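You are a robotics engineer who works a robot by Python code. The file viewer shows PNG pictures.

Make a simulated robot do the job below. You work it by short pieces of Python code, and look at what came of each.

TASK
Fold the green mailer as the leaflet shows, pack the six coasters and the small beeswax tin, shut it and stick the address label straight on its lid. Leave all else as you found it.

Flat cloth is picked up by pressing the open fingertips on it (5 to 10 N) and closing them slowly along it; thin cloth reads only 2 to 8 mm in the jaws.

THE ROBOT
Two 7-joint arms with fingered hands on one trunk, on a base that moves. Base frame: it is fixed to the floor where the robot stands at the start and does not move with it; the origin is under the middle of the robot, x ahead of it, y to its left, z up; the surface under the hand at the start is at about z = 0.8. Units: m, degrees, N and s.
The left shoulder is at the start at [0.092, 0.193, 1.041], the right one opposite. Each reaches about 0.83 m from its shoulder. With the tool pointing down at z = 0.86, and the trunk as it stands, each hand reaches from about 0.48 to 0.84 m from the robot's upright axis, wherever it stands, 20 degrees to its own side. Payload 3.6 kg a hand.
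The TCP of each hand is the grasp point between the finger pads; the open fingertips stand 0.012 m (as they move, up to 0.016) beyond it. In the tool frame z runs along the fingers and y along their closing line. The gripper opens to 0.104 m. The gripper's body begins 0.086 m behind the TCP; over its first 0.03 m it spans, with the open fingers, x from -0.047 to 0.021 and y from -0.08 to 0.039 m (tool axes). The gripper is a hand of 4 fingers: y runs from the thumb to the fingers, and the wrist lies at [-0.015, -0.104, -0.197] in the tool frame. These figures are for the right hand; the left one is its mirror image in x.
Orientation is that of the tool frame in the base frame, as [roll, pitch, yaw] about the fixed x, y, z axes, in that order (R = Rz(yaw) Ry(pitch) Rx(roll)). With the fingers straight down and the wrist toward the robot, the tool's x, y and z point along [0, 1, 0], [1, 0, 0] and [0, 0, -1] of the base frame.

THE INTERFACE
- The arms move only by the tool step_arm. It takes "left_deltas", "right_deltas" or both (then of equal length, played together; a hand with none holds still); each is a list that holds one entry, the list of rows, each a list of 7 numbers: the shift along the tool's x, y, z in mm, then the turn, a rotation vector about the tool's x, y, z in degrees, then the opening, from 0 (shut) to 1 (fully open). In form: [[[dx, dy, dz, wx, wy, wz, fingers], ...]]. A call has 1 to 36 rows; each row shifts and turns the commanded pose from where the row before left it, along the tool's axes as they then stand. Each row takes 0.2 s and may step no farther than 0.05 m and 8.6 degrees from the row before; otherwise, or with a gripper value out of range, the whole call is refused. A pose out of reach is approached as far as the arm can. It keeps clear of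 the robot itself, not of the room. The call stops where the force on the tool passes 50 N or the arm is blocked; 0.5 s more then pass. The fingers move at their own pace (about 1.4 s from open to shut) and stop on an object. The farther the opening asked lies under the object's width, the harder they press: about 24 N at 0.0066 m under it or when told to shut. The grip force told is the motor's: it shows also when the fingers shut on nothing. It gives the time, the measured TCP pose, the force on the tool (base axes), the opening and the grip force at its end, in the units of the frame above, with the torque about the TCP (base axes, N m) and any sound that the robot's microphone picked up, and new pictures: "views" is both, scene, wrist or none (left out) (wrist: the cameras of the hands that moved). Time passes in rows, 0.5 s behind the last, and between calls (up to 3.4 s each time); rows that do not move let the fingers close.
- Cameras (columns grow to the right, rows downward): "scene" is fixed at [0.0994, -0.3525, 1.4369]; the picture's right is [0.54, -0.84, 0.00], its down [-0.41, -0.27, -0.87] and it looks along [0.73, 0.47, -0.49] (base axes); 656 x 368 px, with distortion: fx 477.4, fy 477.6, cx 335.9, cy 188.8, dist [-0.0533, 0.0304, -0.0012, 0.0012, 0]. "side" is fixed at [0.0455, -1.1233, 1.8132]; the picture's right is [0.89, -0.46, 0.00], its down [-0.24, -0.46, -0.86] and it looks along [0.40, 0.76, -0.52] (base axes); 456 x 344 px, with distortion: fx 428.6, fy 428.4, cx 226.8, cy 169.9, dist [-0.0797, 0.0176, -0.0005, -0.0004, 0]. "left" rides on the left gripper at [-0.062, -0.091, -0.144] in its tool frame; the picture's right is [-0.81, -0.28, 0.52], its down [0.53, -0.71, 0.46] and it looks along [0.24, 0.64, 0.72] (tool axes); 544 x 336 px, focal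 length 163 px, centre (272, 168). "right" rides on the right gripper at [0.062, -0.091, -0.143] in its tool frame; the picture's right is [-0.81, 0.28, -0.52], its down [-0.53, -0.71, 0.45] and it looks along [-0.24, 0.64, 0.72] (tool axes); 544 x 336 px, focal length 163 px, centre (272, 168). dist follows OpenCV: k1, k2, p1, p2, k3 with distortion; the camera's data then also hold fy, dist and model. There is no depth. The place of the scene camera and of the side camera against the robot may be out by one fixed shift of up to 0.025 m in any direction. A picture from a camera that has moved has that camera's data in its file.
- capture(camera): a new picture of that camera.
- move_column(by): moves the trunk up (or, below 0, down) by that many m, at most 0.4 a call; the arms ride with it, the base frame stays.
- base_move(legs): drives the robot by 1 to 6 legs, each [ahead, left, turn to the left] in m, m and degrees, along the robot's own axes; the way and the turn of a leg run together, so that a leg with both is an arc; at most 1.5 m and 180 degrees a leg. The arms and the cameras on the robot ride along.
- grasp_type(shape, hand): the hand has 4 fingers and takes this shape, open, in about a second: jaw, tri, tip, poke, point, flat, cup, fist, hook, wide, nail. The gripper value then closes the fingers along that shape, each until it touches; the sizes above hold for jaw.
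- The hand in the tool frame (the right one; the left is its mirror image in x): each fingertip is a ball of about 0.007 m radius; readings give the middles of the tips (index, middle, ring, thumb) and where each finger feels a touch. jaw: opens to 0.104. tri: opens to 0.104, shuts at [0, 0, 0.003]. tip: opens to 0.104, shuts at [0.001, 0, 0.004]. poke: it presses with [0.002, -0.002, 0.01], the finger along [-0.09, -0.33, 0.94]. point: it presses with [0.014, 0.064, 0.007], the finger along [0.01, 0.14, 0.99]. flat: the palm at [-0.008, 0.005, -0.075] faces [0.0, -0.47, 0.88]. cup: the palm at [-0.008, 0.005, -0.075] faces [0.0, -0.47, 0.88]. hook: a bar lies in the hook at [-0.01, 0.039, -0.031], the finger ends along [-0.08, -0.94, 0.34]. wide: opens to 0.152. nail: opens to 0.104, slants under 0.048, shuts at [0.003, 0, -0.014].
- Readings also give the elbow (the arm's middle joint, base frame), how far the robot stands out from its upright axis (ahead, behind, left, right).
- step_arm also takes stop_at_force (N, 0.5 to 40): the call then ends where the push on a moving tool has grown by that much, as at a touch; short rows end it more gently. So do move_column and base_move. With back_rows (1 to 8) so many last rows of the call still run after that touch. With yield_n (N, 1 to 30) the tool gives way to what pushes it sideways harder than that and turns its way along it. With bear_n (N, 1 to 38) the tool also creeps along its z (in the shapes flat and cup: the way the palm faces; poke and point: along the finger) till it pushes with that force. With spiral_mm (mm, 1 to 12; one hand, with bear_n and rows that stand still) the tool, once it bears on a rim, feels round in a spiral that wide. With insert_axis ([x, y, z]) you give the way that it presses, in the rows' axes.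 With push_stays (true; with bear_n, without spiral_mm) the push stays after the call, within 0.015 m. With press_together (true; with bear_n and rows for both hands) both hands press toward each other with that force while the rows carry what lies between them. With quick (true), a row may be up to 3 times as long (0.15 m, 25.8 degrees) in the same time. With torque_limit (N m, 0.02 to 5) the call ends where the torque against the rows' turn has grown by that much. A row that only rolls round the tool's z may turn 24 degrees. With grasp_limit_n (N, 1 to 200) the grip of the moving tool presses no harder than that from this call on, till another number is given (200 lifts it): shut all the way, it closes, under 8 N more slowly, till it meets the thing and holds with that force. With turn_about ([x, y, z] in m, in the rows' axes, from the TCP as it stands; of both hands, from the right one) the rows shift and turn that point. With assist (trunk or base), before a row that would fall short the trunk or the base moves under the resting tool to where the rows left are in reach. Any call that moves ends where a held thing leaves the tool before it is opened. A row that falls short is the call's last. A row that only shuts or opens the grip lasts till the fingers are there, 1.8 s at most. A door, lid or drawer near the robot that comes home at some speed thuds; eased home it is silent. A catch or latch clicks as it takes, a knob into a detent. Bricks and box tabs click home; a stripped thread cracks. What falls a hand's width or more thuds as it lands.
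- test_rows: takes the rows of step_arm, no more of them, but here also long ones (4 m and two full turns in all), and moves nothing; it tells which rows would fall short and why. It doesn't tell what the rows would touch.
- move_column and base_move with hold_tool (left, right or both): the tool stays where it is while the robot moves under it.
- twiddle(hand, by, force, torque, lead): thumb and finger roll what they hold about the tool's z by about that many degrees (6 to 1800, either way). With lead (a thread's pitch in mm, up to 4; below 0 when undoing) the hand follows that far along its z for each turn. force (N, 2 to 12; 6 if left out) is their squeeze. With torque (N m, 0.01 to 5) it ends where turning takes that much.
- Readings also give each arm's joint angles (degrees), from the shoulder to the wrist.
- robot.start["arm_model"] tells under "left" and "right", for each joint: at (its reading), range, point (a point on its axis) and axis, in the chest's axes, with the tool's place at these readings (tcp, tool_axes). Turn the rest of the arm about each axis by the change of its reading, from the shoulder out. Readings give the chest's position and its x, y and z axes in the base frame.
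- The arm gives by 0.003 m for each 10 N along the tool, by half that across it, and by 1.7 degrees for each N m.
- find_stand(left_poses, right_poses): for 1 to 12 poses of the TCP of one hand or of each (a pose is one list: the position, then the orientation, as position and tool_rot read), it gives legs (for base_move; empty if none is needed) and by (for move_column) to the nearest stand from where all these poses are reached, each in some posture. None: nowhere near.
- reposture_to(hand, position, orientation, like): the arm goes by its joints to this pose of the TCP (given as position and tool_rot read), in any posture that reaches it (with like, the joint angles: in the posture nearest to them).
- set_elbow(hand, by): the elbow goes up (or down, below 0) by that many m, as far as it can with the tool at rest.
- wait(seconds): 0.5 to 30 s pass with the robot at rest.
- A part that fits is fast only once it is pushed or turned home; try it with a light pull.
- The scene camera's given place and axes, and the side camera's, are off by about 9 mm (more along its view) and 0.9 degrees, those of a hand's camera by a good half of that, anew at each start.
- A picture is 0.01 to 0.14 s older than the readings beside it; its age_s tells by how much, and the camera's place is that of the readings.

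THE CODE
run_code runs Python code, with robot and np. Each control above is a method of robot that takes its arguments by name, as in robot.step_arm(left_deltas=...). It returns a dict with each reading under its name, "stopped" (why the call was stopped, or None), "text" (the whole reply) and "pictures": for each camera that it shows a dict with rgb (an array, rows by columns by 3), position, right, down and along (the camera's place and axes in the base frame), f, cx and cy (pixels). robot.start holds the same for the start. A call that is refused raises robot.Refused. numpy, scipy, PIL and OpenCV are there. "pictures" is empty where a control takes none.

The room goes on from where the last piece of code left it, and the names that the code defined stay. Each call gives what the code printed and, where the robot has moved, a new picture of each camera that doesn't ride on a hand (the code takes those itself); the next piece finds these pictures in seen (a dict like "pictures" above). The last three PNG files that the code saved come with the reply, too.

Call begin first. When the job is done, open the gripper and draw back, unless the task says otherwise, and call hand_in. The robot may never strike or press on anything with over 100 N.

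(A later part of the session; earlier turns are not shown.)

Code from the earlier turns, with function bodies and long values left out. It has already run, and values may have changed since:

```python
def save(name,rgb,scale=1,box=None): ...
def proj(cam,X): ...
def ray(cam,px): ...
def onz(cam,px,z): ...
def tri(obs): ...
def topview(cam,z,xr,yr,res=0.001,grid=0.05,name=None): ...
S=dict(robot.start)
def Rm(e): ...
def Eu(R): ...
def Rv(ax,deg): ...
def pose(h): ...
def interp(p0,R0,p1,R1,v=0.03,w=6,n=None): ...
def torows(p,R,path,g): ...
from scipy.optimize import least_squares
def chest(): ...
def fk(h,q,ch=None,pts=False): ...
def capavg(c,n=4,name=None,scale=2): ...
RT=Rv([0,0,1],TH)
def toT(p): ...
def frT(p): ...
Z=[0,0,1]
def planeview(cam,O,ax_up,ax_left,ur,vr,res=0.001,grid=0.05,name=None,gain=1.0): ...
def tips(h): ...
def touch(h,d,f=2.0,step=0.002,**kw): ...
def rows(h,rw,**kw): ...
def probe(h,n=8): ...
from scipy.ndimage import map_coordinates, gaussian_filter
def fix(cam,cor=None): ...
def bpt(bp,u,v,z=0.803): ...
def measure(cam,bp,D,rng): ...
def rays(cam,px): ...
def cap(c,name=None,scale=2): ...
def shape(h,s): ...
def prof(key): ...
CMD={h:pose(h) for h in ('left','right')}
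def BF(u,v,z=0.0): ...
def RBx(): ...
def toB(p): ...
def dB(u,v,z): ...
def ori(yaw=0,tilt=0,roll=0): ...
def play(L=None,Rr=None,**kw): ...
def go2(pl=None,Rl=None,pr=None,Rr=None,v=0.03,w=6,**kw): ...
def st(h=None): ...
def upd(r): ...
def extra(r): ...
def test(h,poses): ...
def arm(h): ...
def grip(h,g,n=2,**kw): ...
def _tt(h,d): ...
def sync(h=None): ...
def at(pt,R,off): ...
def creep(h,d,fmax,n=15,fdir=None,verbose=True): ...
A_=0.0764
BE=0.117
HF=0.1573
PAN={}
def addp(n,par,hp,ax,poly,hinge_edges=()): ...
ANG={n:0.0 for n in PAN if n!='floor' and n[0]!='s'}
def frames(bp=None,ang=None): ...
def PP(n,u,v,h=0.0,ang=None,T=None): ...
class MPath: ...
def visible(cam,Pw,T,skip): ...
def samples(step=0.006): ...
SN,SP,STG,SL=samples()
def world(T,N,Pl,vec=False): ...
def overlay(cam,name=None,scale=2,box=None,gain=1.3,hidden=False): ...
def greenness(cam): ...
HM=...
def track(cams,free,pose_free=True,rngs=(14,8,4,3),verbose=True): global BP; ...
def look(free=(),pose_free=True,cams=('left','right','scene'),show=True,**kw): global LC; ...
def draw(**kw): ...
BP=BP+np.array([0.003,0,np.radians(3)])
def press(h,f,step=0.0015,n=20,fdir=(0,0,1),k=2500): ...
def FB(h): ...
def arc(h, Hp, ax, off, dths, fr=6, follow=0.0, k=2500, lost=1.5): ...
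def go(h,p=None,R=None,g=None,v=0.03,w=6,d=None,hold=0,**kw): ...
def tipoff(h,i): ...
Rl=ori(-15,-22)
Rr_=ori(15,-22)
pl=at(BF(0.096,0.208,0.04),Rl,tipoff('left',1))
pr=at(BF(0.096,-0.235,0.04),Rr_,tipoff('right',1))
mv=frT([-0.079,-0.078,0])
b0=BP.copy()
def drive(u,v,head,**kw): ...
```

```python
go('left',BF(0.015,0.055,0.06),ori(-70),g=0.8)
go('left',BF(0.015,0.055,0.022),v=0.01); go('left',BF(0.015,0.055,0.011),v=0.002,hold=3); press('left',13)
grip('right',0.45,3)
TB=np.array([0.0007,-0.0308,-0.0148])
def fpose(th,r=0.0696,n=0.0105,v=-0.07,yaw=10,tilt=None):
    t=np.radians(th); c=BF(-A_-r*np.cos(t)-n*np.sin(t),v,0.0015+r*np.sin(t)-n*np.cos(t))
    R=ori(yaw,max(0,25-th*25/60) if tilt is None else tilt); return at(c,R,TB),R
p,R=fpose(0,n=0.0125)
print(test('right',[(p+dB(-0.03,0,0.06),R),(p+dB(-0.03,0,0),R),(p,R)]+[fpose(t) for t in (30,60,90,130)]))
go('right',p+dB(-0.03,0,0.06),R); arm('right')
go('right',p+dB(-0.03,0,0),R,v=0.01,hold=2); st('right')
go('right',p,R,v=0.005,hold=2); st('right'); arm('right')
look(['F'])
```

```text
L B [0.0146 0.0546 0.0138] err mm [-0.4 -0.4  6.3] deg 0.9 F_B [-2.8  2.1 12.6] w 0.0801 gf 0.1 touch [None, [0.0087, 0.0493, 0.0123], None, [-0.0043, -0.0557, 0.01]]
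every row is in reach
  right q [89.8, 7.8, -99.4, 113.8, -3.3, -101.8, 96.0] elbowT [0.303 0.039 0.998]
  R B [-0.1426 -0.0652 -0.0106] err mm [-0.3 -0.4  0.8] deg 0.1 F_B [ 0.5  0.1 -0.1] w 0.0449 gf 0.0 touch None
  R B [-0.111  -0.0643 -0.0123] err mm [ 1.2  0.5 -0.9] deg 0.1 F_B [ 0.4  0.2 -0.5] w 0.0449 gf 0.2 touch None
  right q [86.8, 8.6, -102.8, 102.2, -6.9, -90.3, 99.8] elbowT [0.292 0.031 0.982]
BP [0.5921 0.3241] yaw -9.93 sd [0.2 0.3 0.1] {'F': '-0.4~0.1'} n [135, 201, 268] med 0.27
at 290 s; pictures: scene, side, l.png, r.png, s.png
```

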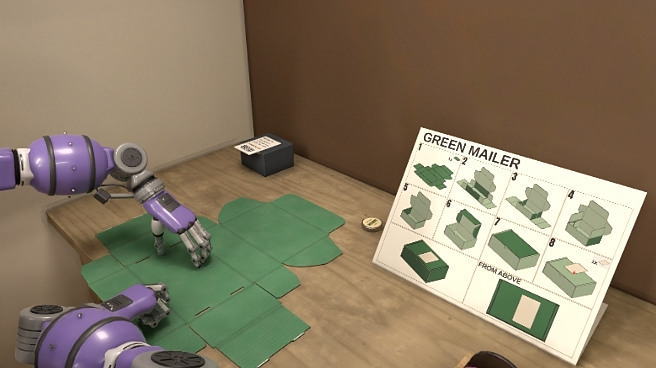

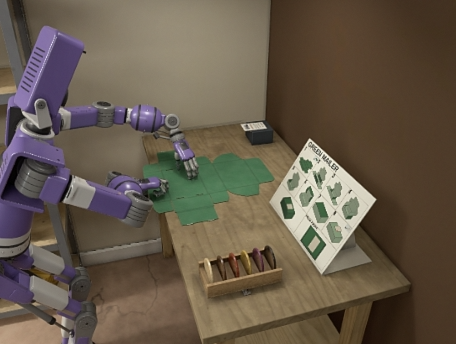

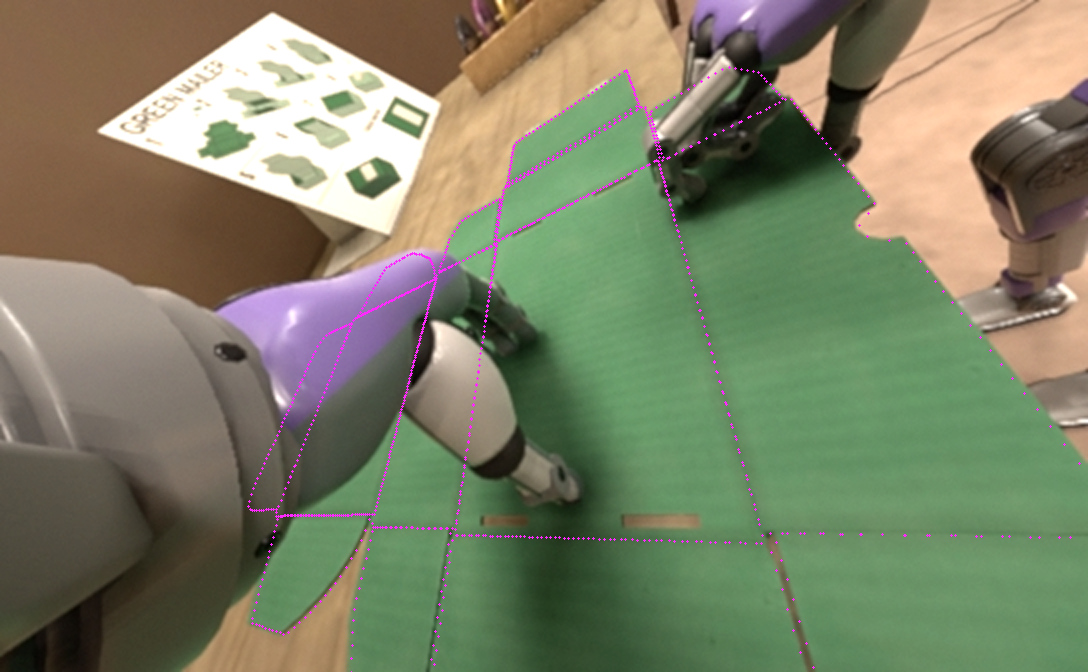

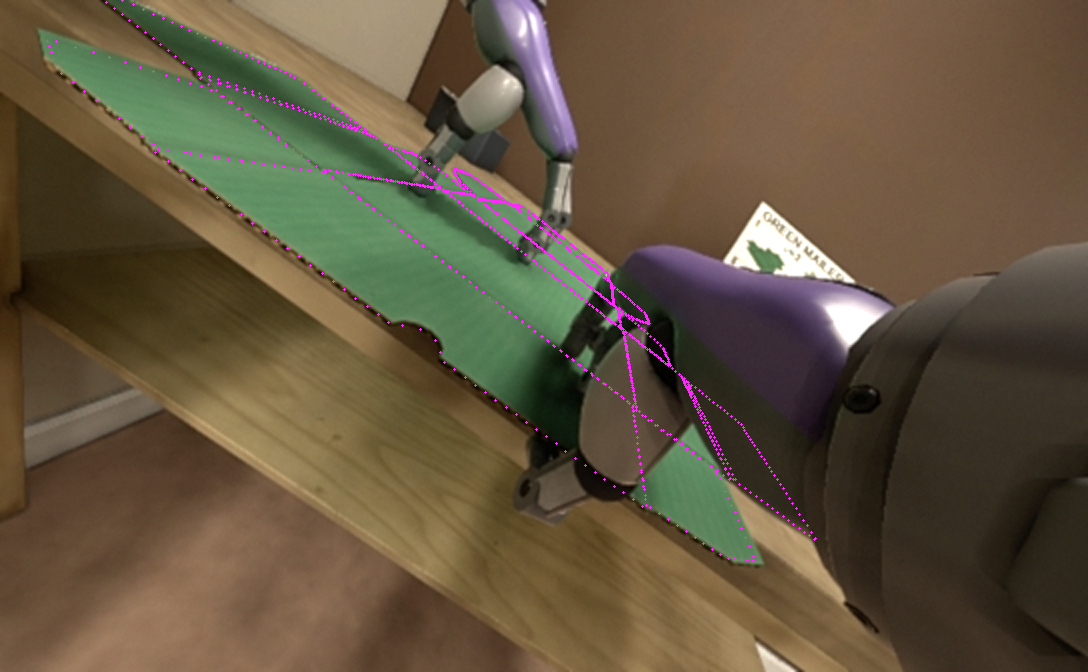

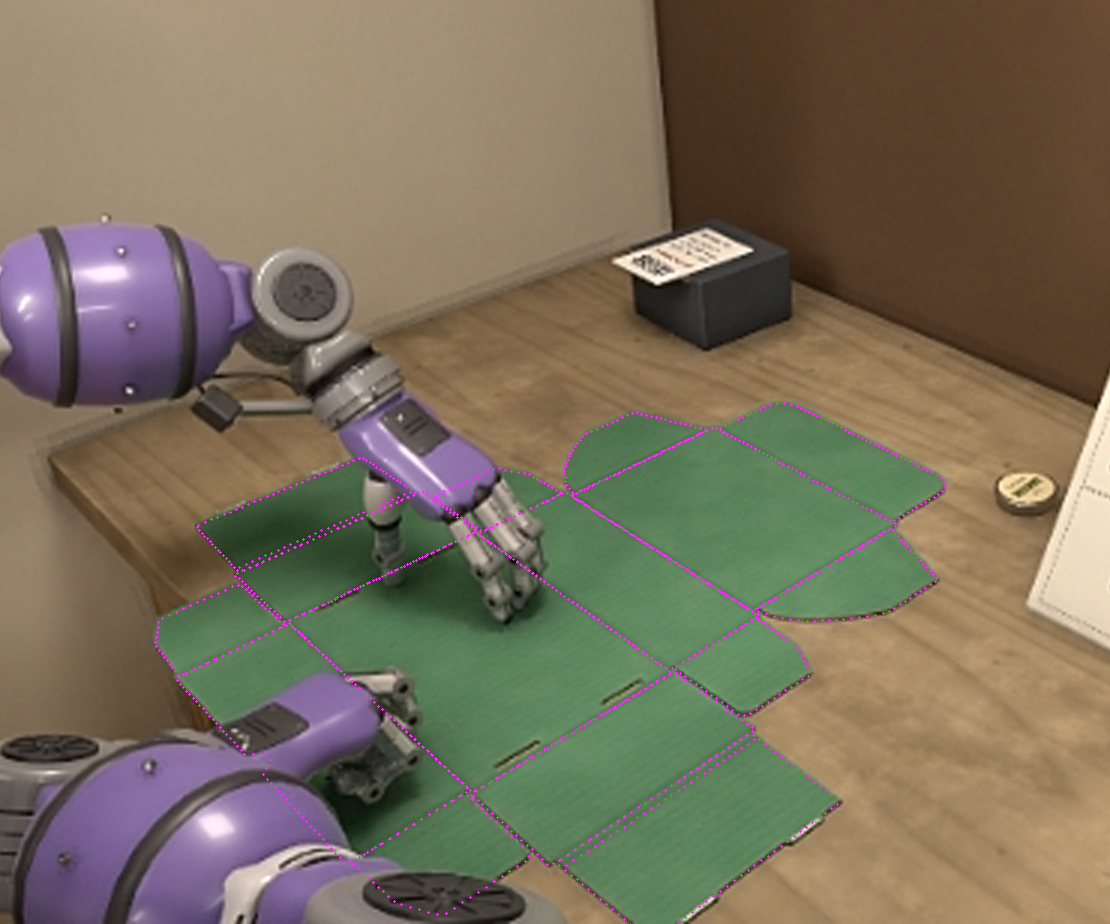

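```python
def fstep(th,**kw):
    p,R=fpose(th,**kw); go('right',p,R,v=0.006,w=4,hold=4)
    F=FB('right')@RBx(); t=np.radians(th)
    print(th,'Fn %.2f Fr %.2f'%(-(F[0]*np.sin(t)+F[2]*np.cos(t)),-F[0]*np.cos(t)+F[2]*np.sin(t)),S.get('right_touch'),'L',(FB('left')@RBx()).round(1))
for th in (2,5,9,14,20,30,45): fstep(th)
ANG['F']=43; look(['F'],show=False)
for th in (38,30,20): fstep(th)
ANG['F']=25; look(['F'])
```

```text
2 Fn 0.02 Fr 0.03 None L [-0.8  0.9 11.7]
5 Fn 1.02 Fr -0.17 [None, None, None, [0.0004, -0.0281, -0.0211]] L [-0.1 -0.2 12. ]
9 Fn 1.66 Fr -0.36 [None, None, None, [0.0004, -0.0297, -0.0204]] L [ 0.7 -0.5 12. ]
14 Fn 2.78 Fr -0.24 [None, None, None, [0.0011, -0.0281, -0.0199]] L [ 0.6 -0.2 11.7]
20 Fn 3.33 Fr -0.80 [None, None, None, [0.0009, -0.0276, -0.02]] L [ 1.  -0.8 12.6]
30 Fn 4.83 Fr -0.36 [None, None, None, [0.0003, -0.0269, -0.0186]] L [ 0.8 -1.  14. ]
45 Fn 4.80 Fr -1.24 [None, None, None, [0.0012, -0.0272, -0.018]] L [ 1.2 -0.7 13.2]
BP [0.5928 0.3241] yaw -9.93 sd [0.3 0.3 0.1] {'F': '38.5~0.2'} n [99, 172, 223] med 0.36
38 Fn 2.52 Fr -1.54 [None, None, None, [0.0007, -0.027, -0.0193]] L [ 0.6 -0.2 11.9]
30 Fn 1.62 Fr -0.66 [None, None, None, [0.0005, -0.027, -0.0201]] L [ 0.5 -0.5 12.2]
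20 Fn 0.35 Fr 0.25 None L [ 0.6 -0.1 11.5]
BP [0.593  0.3243] yaw -9.83 sd [0.2 0.3 0.1] {'F': '17.5~0.1'} n [131, 206, 252] med 0.33
at 304 s; pictures: scene, side, l.png, r.png, s.png
```

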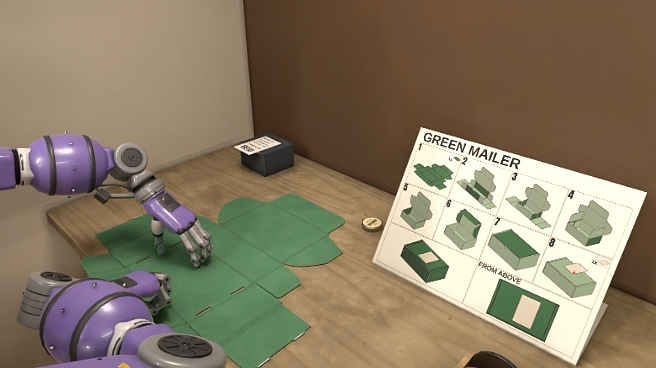

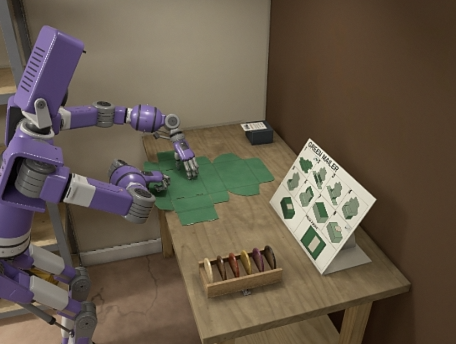

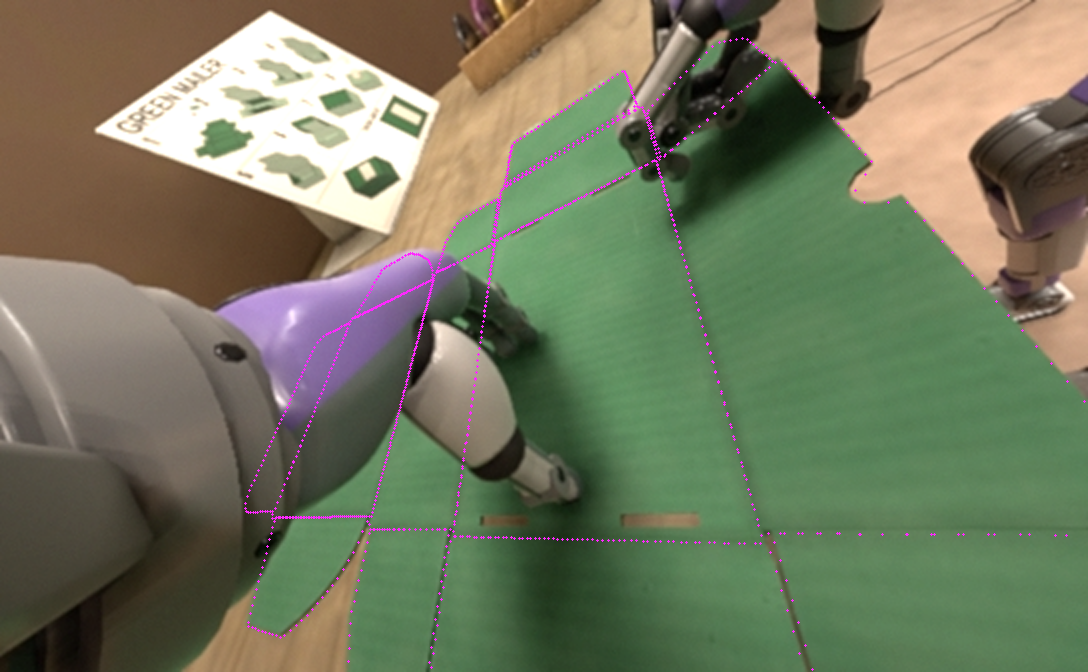

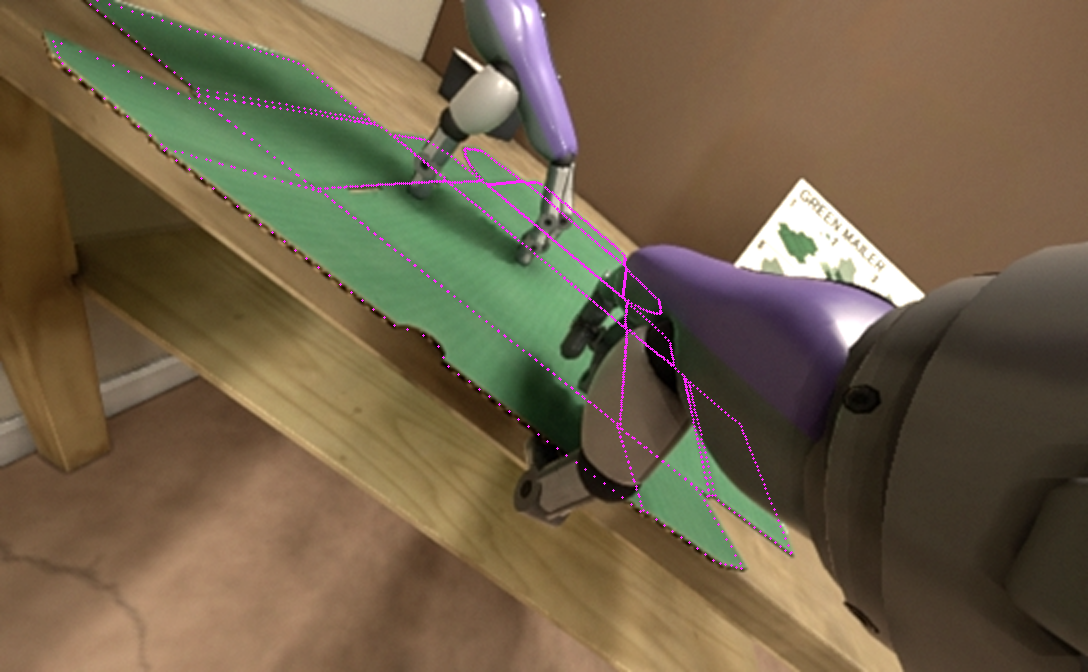

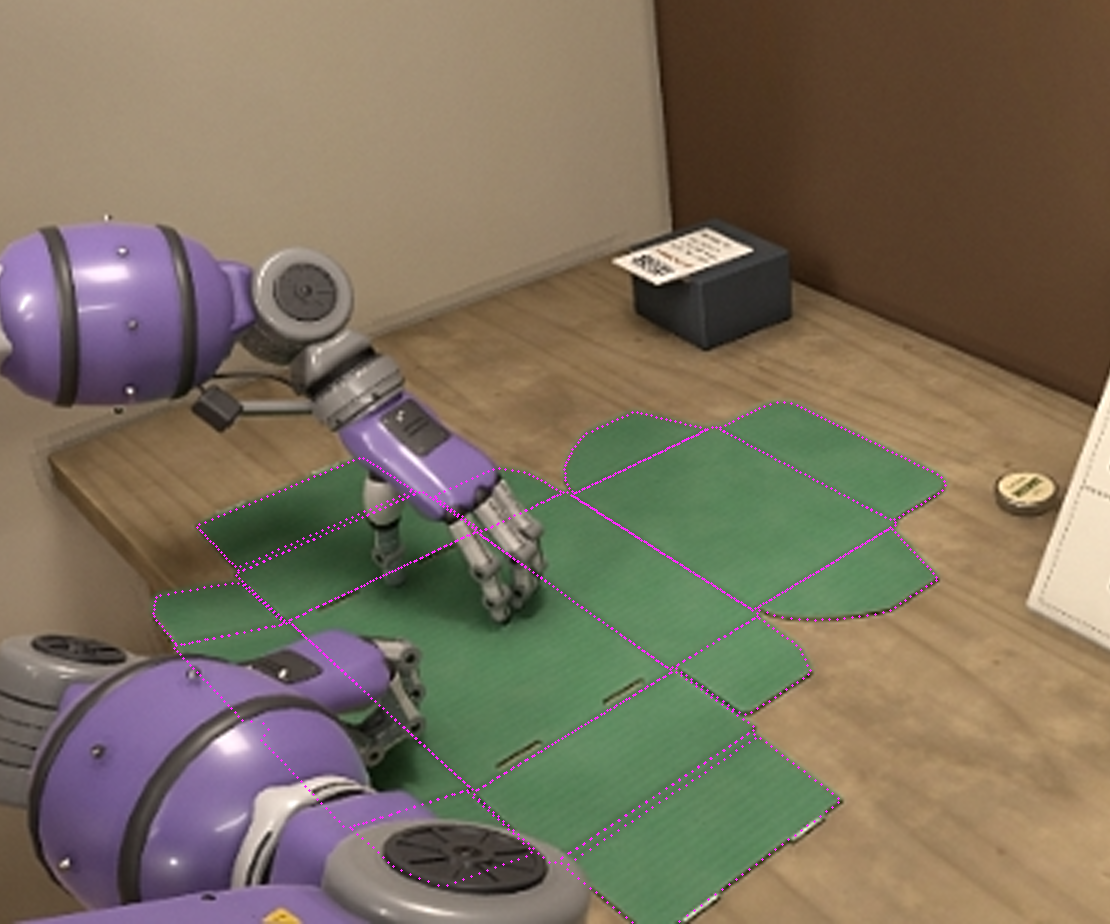

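```python
press('left',18)
go('right',*fpose(18,v=-0.04,yaw=5),v=0.008)
for th in (30,45,60,75,90,102,112): fstep(th,v=-0.04,yaw=5,r=0.070)
ANG['F']=105; look(['F'])
```

```text
L B [0.0157 0.051  0.0136] err mm [ 1.9 -2.7  9.6] deg 0.8 F_B [-0.1 -0.8 17.4] w 0.0816 gf 0.8 touch [None, [0.0071, 0.049, 0.0111], None, [-0.0032, -0.0551, 0.0106]]
30 Fn 2.02 Fr -0.37 [None, None, None, [0.0009, -0.0263, -0.0207]] L [-0.4 -0.6 17.2]
45 Fn 3.68 Fr -1.42 [None, None, None, [0.0005, -0.0265, -0.0183]] L [-0.5 -0.7 17.3]
60 Fn 3.90 Fr -1.55 [None, None, None, [-0.0002, -0.0258, -0.0176]] L [ 0.2 -1.2 17. ]
75 Fn 3.78 Fr -1.42 [None, None, None, [0.0011, -0.0257, -0.0173]] L [ 0.5 -1.1 16.9]
90 Fn 3.05 Fr -1.40 [None, None, None, [0.0003, -0.0249, -0.0157]] L [ 0.3 -1.3 16.9]
102 Fn 2.79 Fr -1.59 [None, None, None, [-0.0007, -0.0254, -0.011]] L [ 0.5 -0.9 16.9]
112 Fn 3.33 Fr -1.93 [None, None, None, [-0.0018, -0.0265, -0.0062]] L [ 0.4 -0.8 16.7]
BP [0.5931 0.3234] yaw -9.52 sd [0.1 0.2 0. ] {'F': '108.4~0.5'} n [152, 205, 208] med 0.32
at 318 s; pictures: scene, side, l.png, r.png, s.png
```

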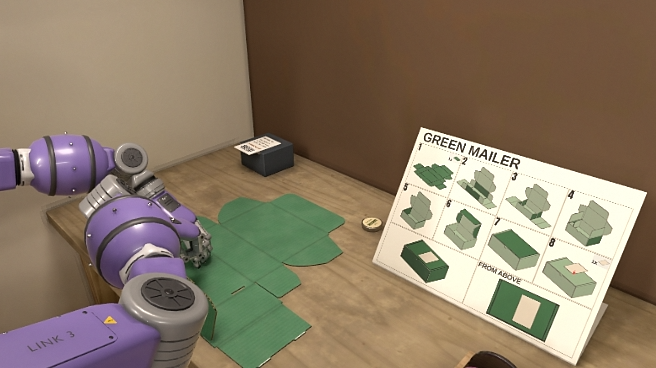

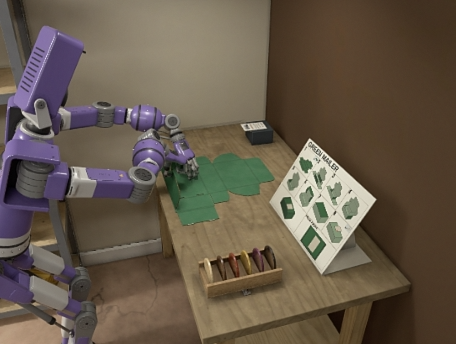

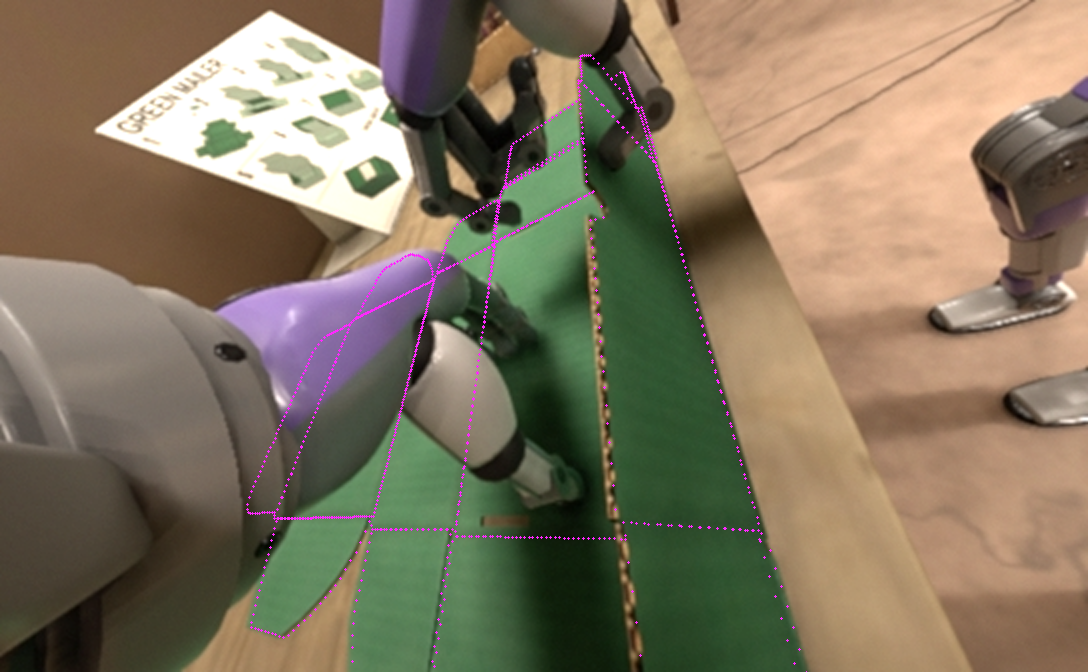

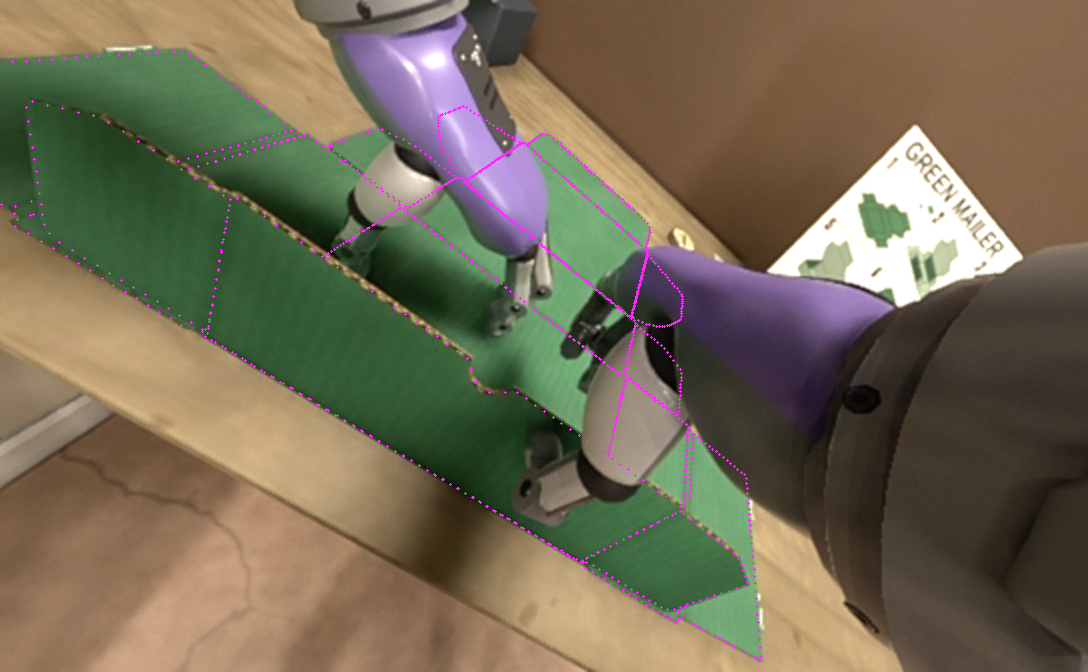

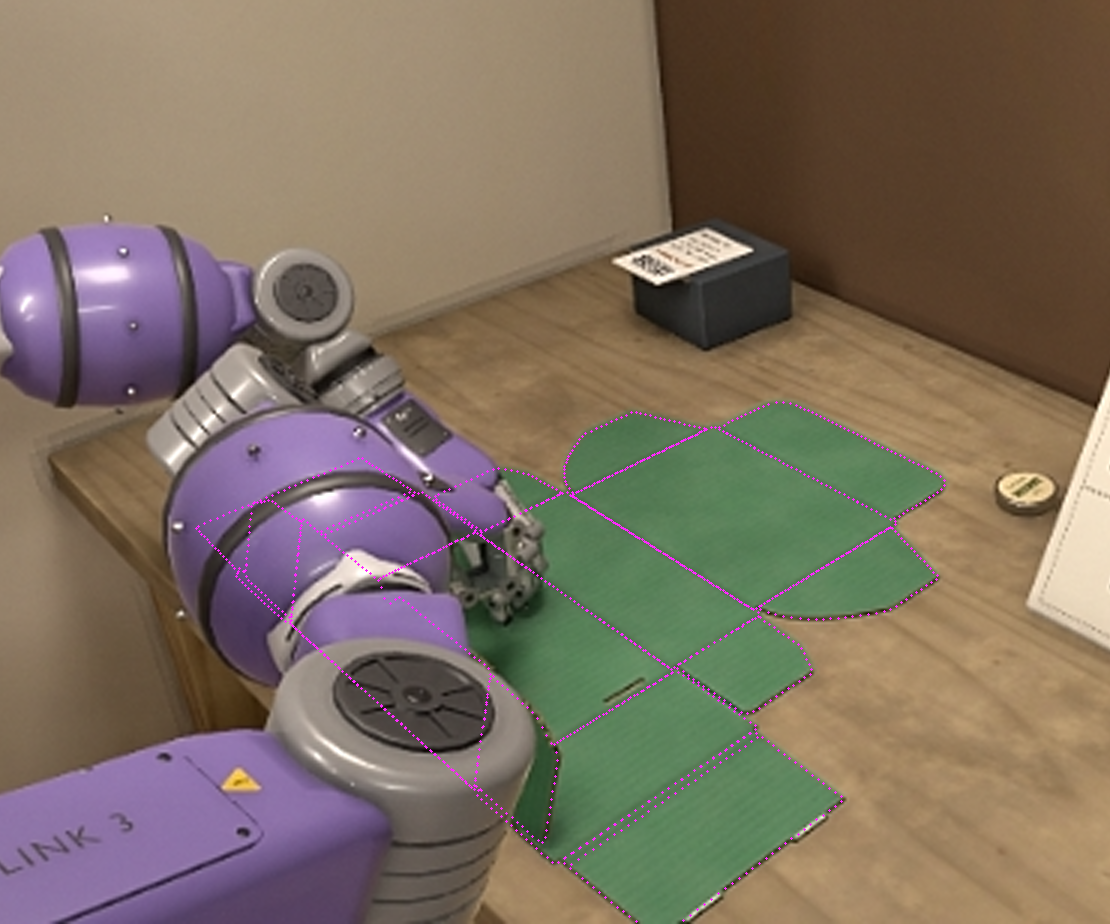

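```python
for th in (100,90,80): fstep(th,v=-0.04,yaw=5,r=0.070)
ANG['F']=90; look(['F'],show=False)
upd(robot.wait(seconds=8))
look(['F','eFl','eFr'])
```

```text
100 Fn 1.74 Fr 0.48 [None, None, None, [0.0012, -0.0245, -0.0139]] L [ 0.5 -0.7 17. ]
90 Fn 1.03 Fr -0.07 [None, None, None, [0.0008, -0.0257, -0.0146]] L [ 0.1 -1.  17.2]
80 Fn 0.45 Fr 0.20 [None, None, None, [-0.0002, -0.0238, -0.0158]] L [ 0.2 -0.9 16.8]
BP [0.5926 0.3235] yaw -9.48 sd [0.1 0.3 0. ] {'F': '103.5~4.4'} n [61, 198, 205] med 0.21
BP [0.5926 0.3235] yaw -9.48 sd [0.1 0.3 0. ] {'F': '93.0~0.6', 'eFl': '0.0~31.6', 'eFr': '2.9~0.7'} n [68, 197, 204] med 0.19
at 331 s; pictures: scene, side, l.png, r.png, s.png
```

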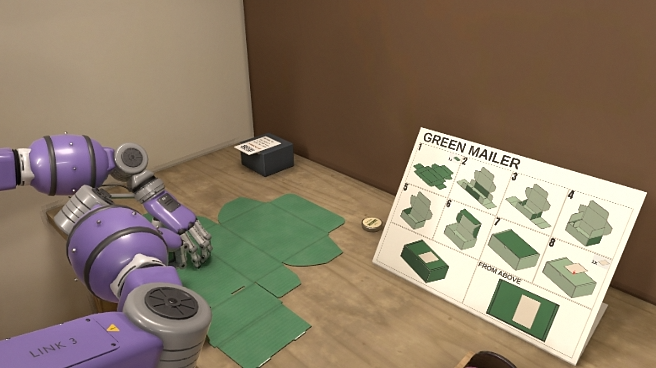

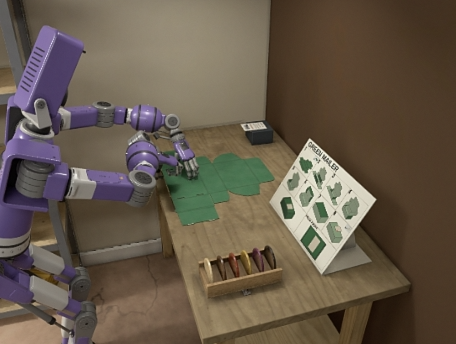

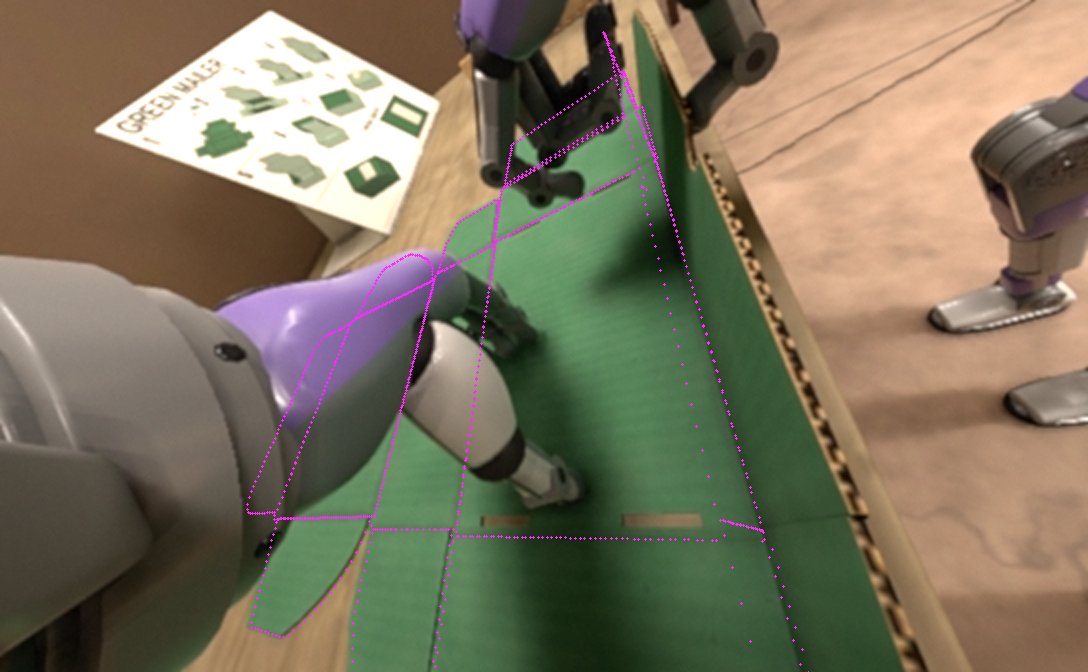

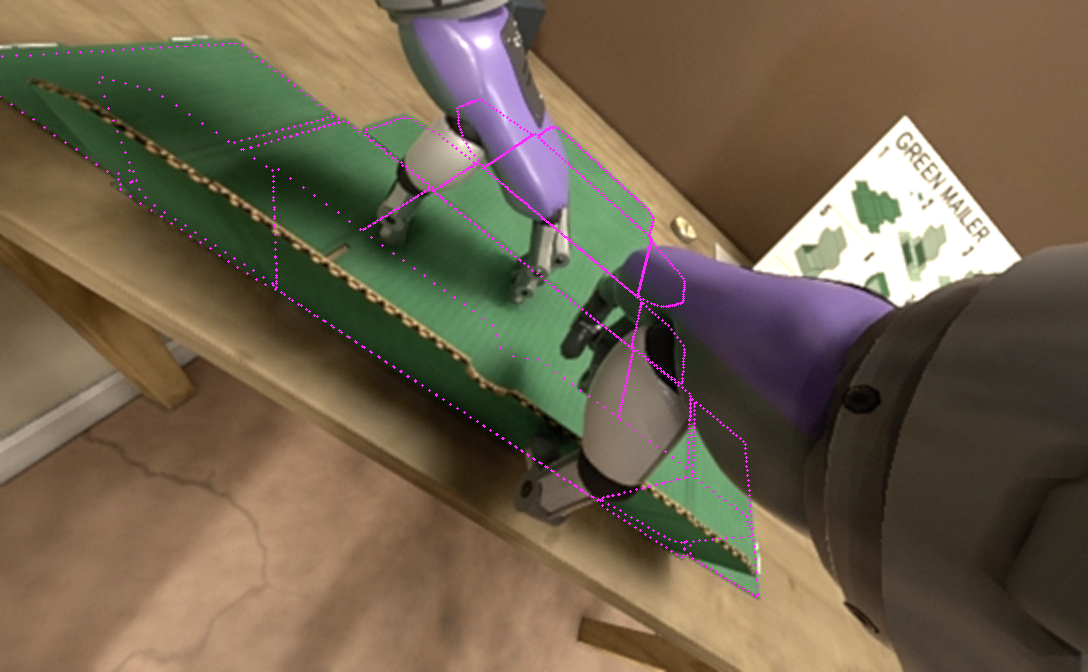

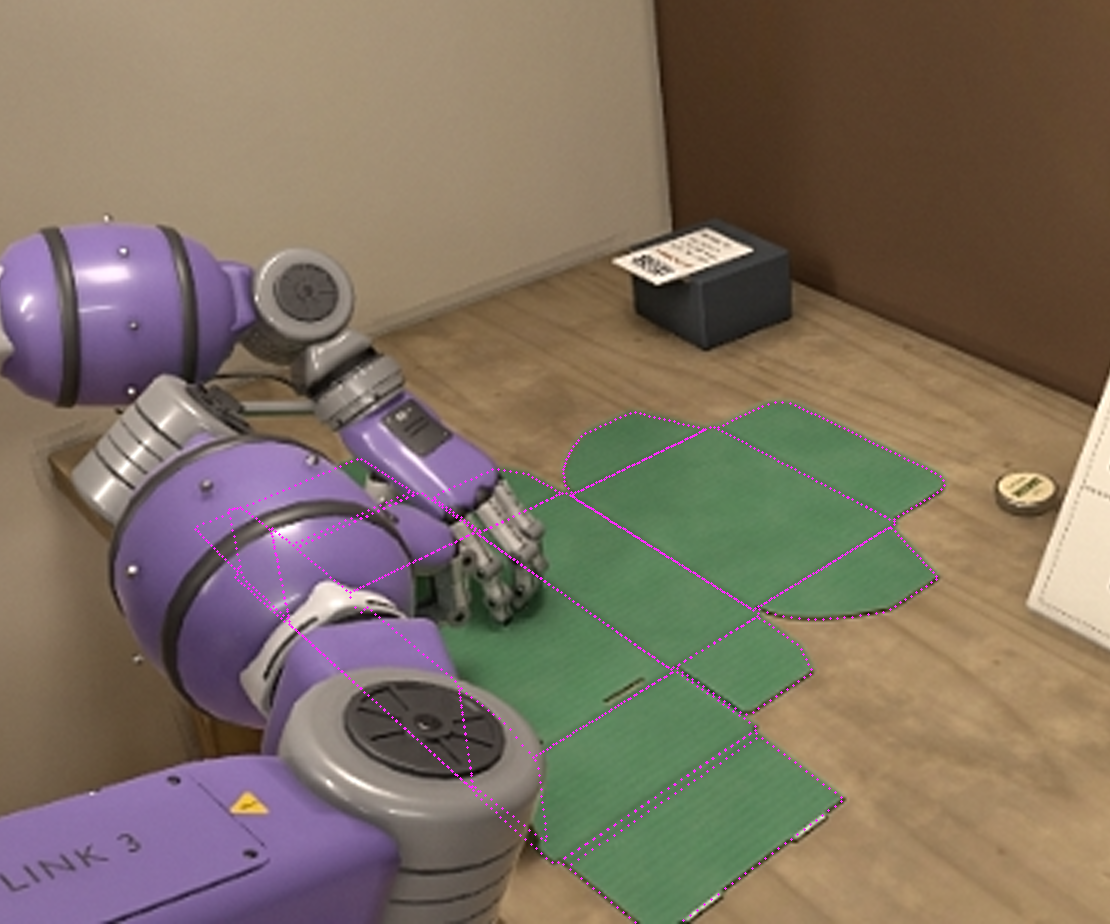

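```python
def subtree(n): 
    out=[n]+(['s'+n[1]] if n[0]=='i' else [])
    for k,p in PAN.items():
        if p['par'] in out and k not in out: out.append(k)
    return out
CUT=np.array([True]*len(SN))
def scan(j,lo,hi,cams=None,step=1.0,own=False,setit=True):
    cams=cams or list(LC.values()); sub=np.isin(SN,[j] if own else subtree(j))&(SL>0.012)
    G=[(gaussian_filter(greenness(c),0.6),gaussian_filter(np.log(np.asarray(c['rgb'],float)[...,1]+12),0.6)) for c in cams]
    angs=np.arange(lo,hi+1e-6,step); sc=[]
    for a in angs:
        an=dict(ANG); an[j]=a; T=frames(None,an); W=world(T,SN[sub],SP[sub]); TG=world(T,SN[sub],STG[sub],True); s=0
        for cam,(g,l) in zip(cams,G):
            H,Wd=g.shape; uv=proj(cam,W); t2=proj(cam,W+TG*0.001)-uv; ln=np.linalg.norm(t2,axis=1); t2/=ln[:,None]+1e-9; nr=np.stack([-t2[:,1],t2[:,0]],1)
            ok=visible(cam,W,T,SN[sub])&((W-cam['position'])@cam['along']>0.03)&(uv[:,0]>3)&(uv[:,1]>3)&(uv[:,0]<Wd-4)&(uv[:,1]<H-4)
            if cam['name'] in HM: ok&=~HM[cam['name']].contains_points(uv)
            if not ok.any(): continue
            f=lambda A,o:map_coordinates(A,[(uv+o*nr)[ok,1],(uv+o*nr)[ok,0]],order=1,mode='nearest')
            a1,a0,a2=f(g,-2.2),f(g,0),f(g,2.2); mx=np.maximum(a1,a2); mn=np.minimum(a1,a2)
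            e=np.maximum(np.clip((mx-mn)/0.5,0,1)*np.clip(1-abs(a0-(mx+mn)/2)/0.25,0,1),np.clip((mn-a0)/0.2,0,1))
            e=np.maximum(e,0.5*np.clip(abs(f(l,-1.5)-f(l,1.5))/0.35,0,1)*(mn>0.15))*(mx>0.15)
            s+=((e-0.2)*np.minimum(1,ln[ok])).sum()
        sc.append(s)
    sc=np.array(sc); k=np.argmax(gaussian_filter(sc,0.7,mode='nearest')); far=abs(angs-angs[k])>5
    print('scan',j,'%.1f'%angs[k],'score %.1f'%sc[k],'next %.1f at %.0f'%((sc[far].max(),angs[far][np.argmax(sc[far])]) if far.any() else (0,0)))
    if setit: ANG[j]=float(angs[k])
    return angs[k]
ANG['eFr']=0;ANG['eFl']=0
scan('F',50,120)
for th in (72,62): fstep(th,v=-0.04,yaw=5,r=0.070)
look(None,show=False); scan('F',50,120); draw()
```

```text
scan F 79.0 score 34.3 next 32.1 at 65
72 Fn -0.15 Fr 0.11 None L [ 0.2 -0.6 17.2]
62 Fn -0.00 Fr 0.03 None L [-0.1 -0.8 16.8]
scan F 59.0 score 19.4 next 17.0 at 74
at 334 s; pictures: scene, side, l.png, r.png, s.png
```

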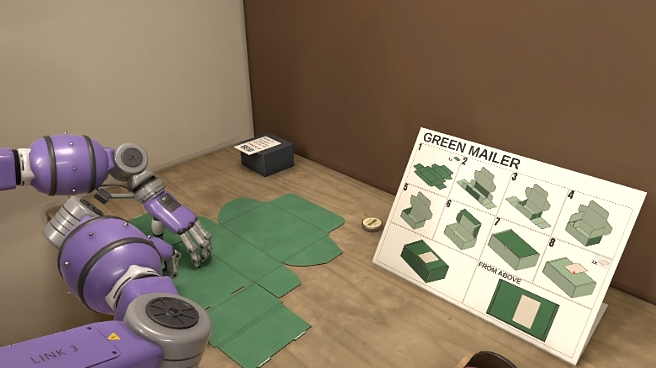

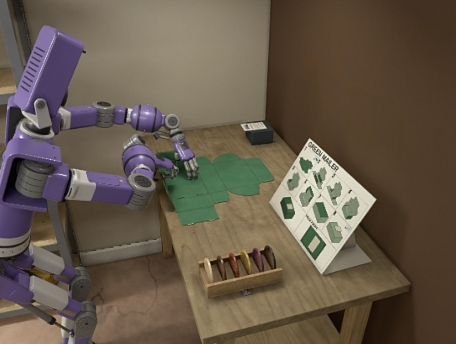

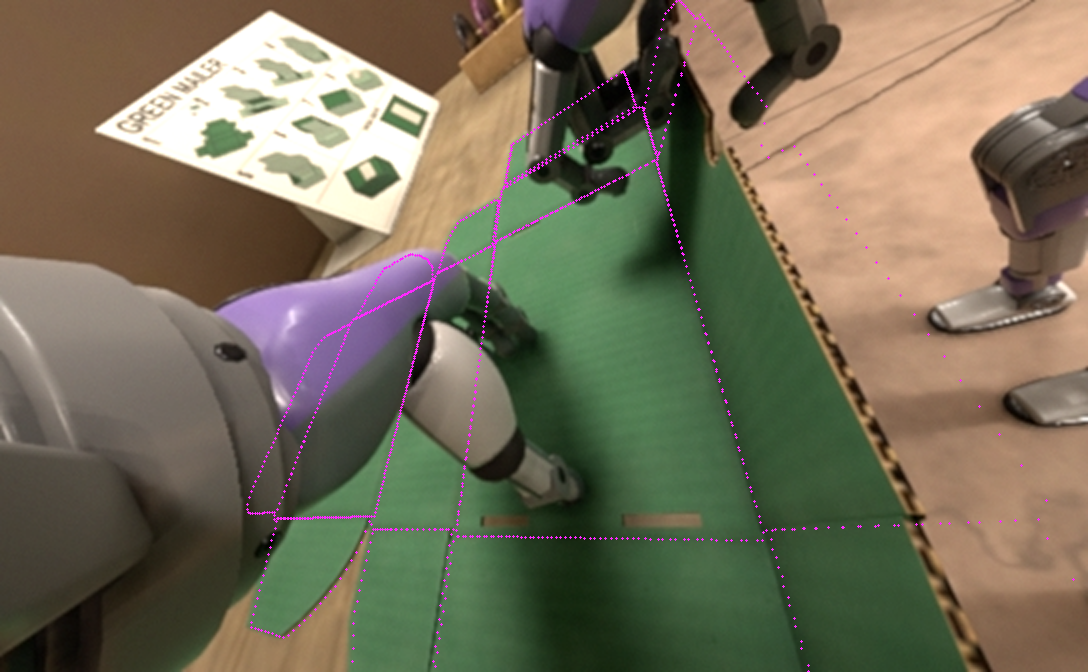

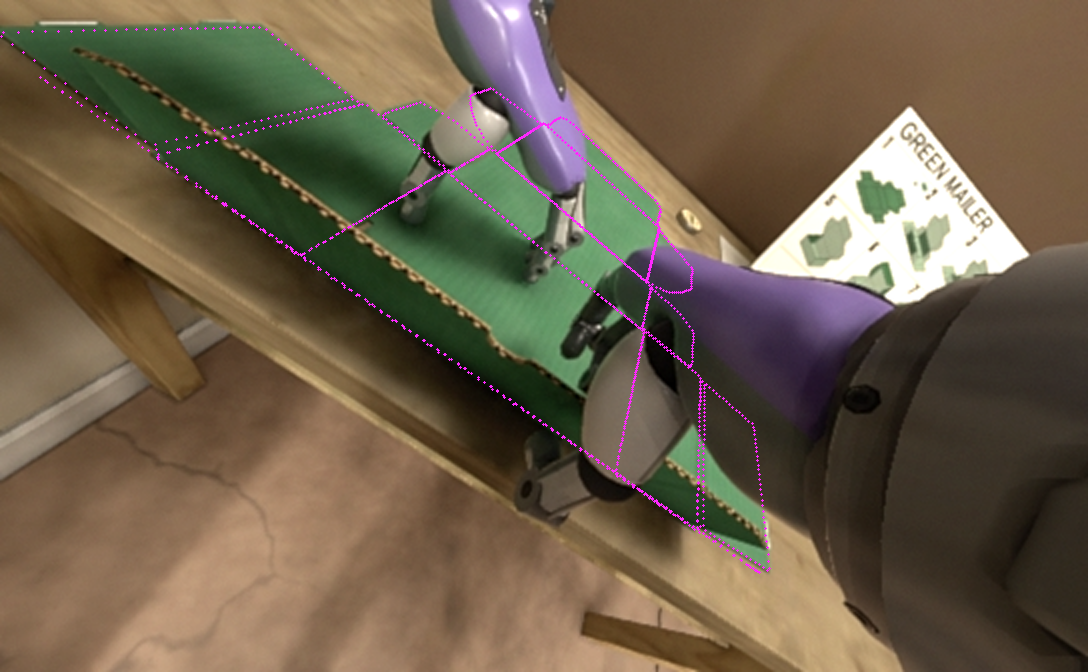

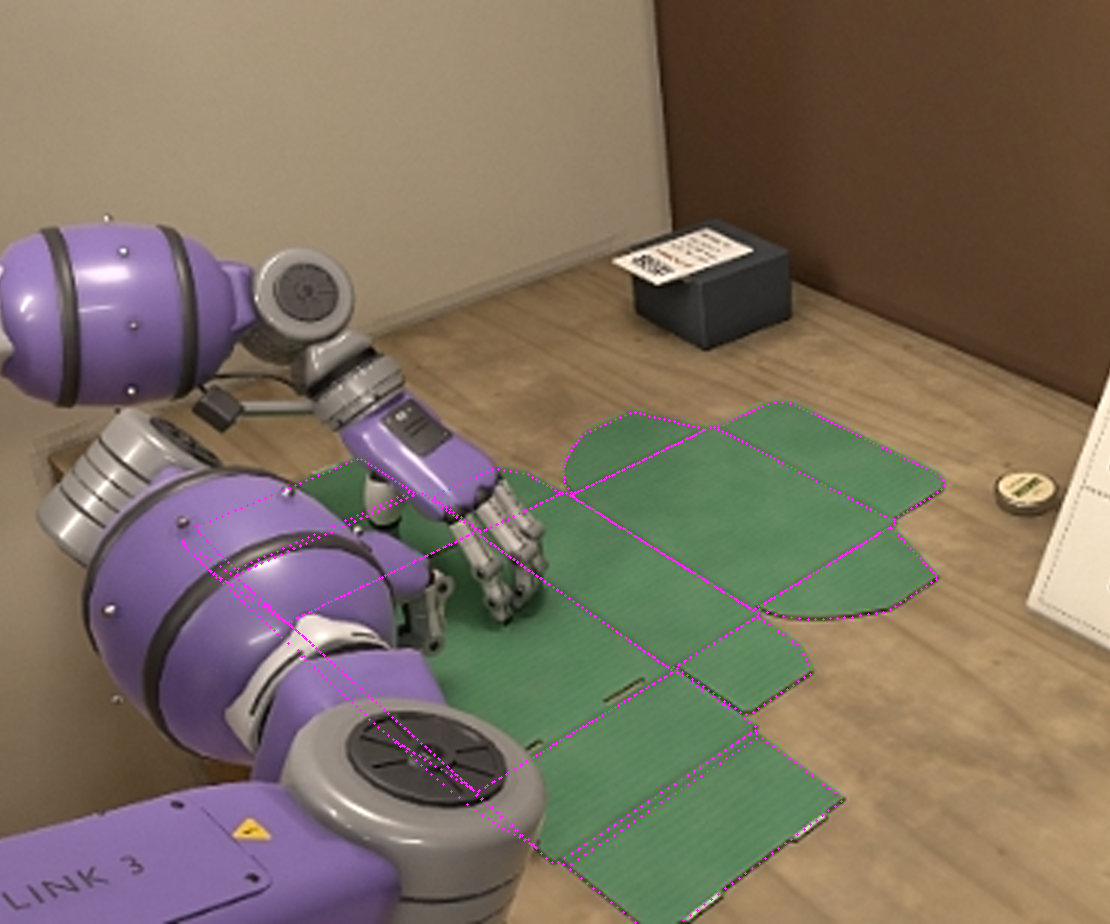

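```python
def pix(c,xy):
    if c=='scene': return (np.array(xy,float)+.5)/3-.5+[30,60]
    if c=='side': return (np.array(xy,float)+.5)/5-.5+[120,70]
    return (np.array(xy,float)+.5)/2-.5
def pick(js,obs,pose_free=False):
    global BP
    js=[js] if isinstance(js,str) else js
    def res(x):
        an=dict(ANG); an.update(zip(js,x)); T=frames(BP+x[len(js):]/[1000,1000,57.3] if pose_free else BP,an)
        return np.concatenate([proj(LC[c],PP(n,u,v,T=T))-pix(c,xy) for c,xy,n,u,v in obs])
    s=least_squares(res,[ANG[j] for j in js]+([0,0,0] if pose_free else []))
    ANG.update(zip(js,map(float,s.x)))
    if pose_free: BP=BP+s.x[len(js):]/[1000,1000,57.3]
    print({j:round(ANG[j],1) for j in js},'res',s.fun.round(1))
def tipang(j,h='right'):
    pass
ANG['F']=75; pick('F',[('left',(912,518),'F',-HF,BE)])
for th in (80,100,112,120,128): fstep(th,v=-0.04,yaw=5,r=0.070)
ANG['F']=125; look(None)
for th in (115,100,90,78): fstep(th,v=-0.04,yaw=5,r=0.070)
old=LC['left']; look(None,show=False); ANG['F']=88; draw(); save('s.png',old['rgb'],2)
```

```text
{'F': 73.0} res [ 0.  -0.4]
80 Fn 0.65 Fr -0.48 [None, None, None, [0.0017, -0.0244, -0.0158]] L [ 0.1 -0.7 16.7]
100 Fn 1.68 Fr -0.59 [None, None, None, [0.0002, -0.0254, -0.0141]] L [ 0.1 -1.  16.6]
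112 Fn 2.87 Fr -1.15 [None, None, None, [-0.0021, -0.0266, -0.0063]] L [ 0.5 -0.5 16.3]
120 Fn 3.23 Fr -1.51 [None, None, None, [-0.0027, -0.0259, -0.005]] L [ 0.2 -0.7 16.8]
128 Fn 3.42 Fr -1.60 [None, None, None, [-0.0016, -0.0261, -0.0059]] L [ 0.7 -0.8 16.8]
115 Fn 1.45 Fr 0.50 [None, None, None, [-0.0029, -0.0261, -0.0057]] L [ 0.4 -0.6 16.6]
100 Fn 0.72 Fr -0.27 [None, None, None, [-0.0003, -0.0234, -0.0135]] L [ 0.2 -0.5 17. ]
90 Fn 0.26 Fr 0.42 None L [ 0.1 -0.7 17. ]
78 Fn 0.08 Fr 0.23 None L [-0.1 -0.9 16.9]
at 348 s; pictures: scene, side, l.png, r.png, s.png
```

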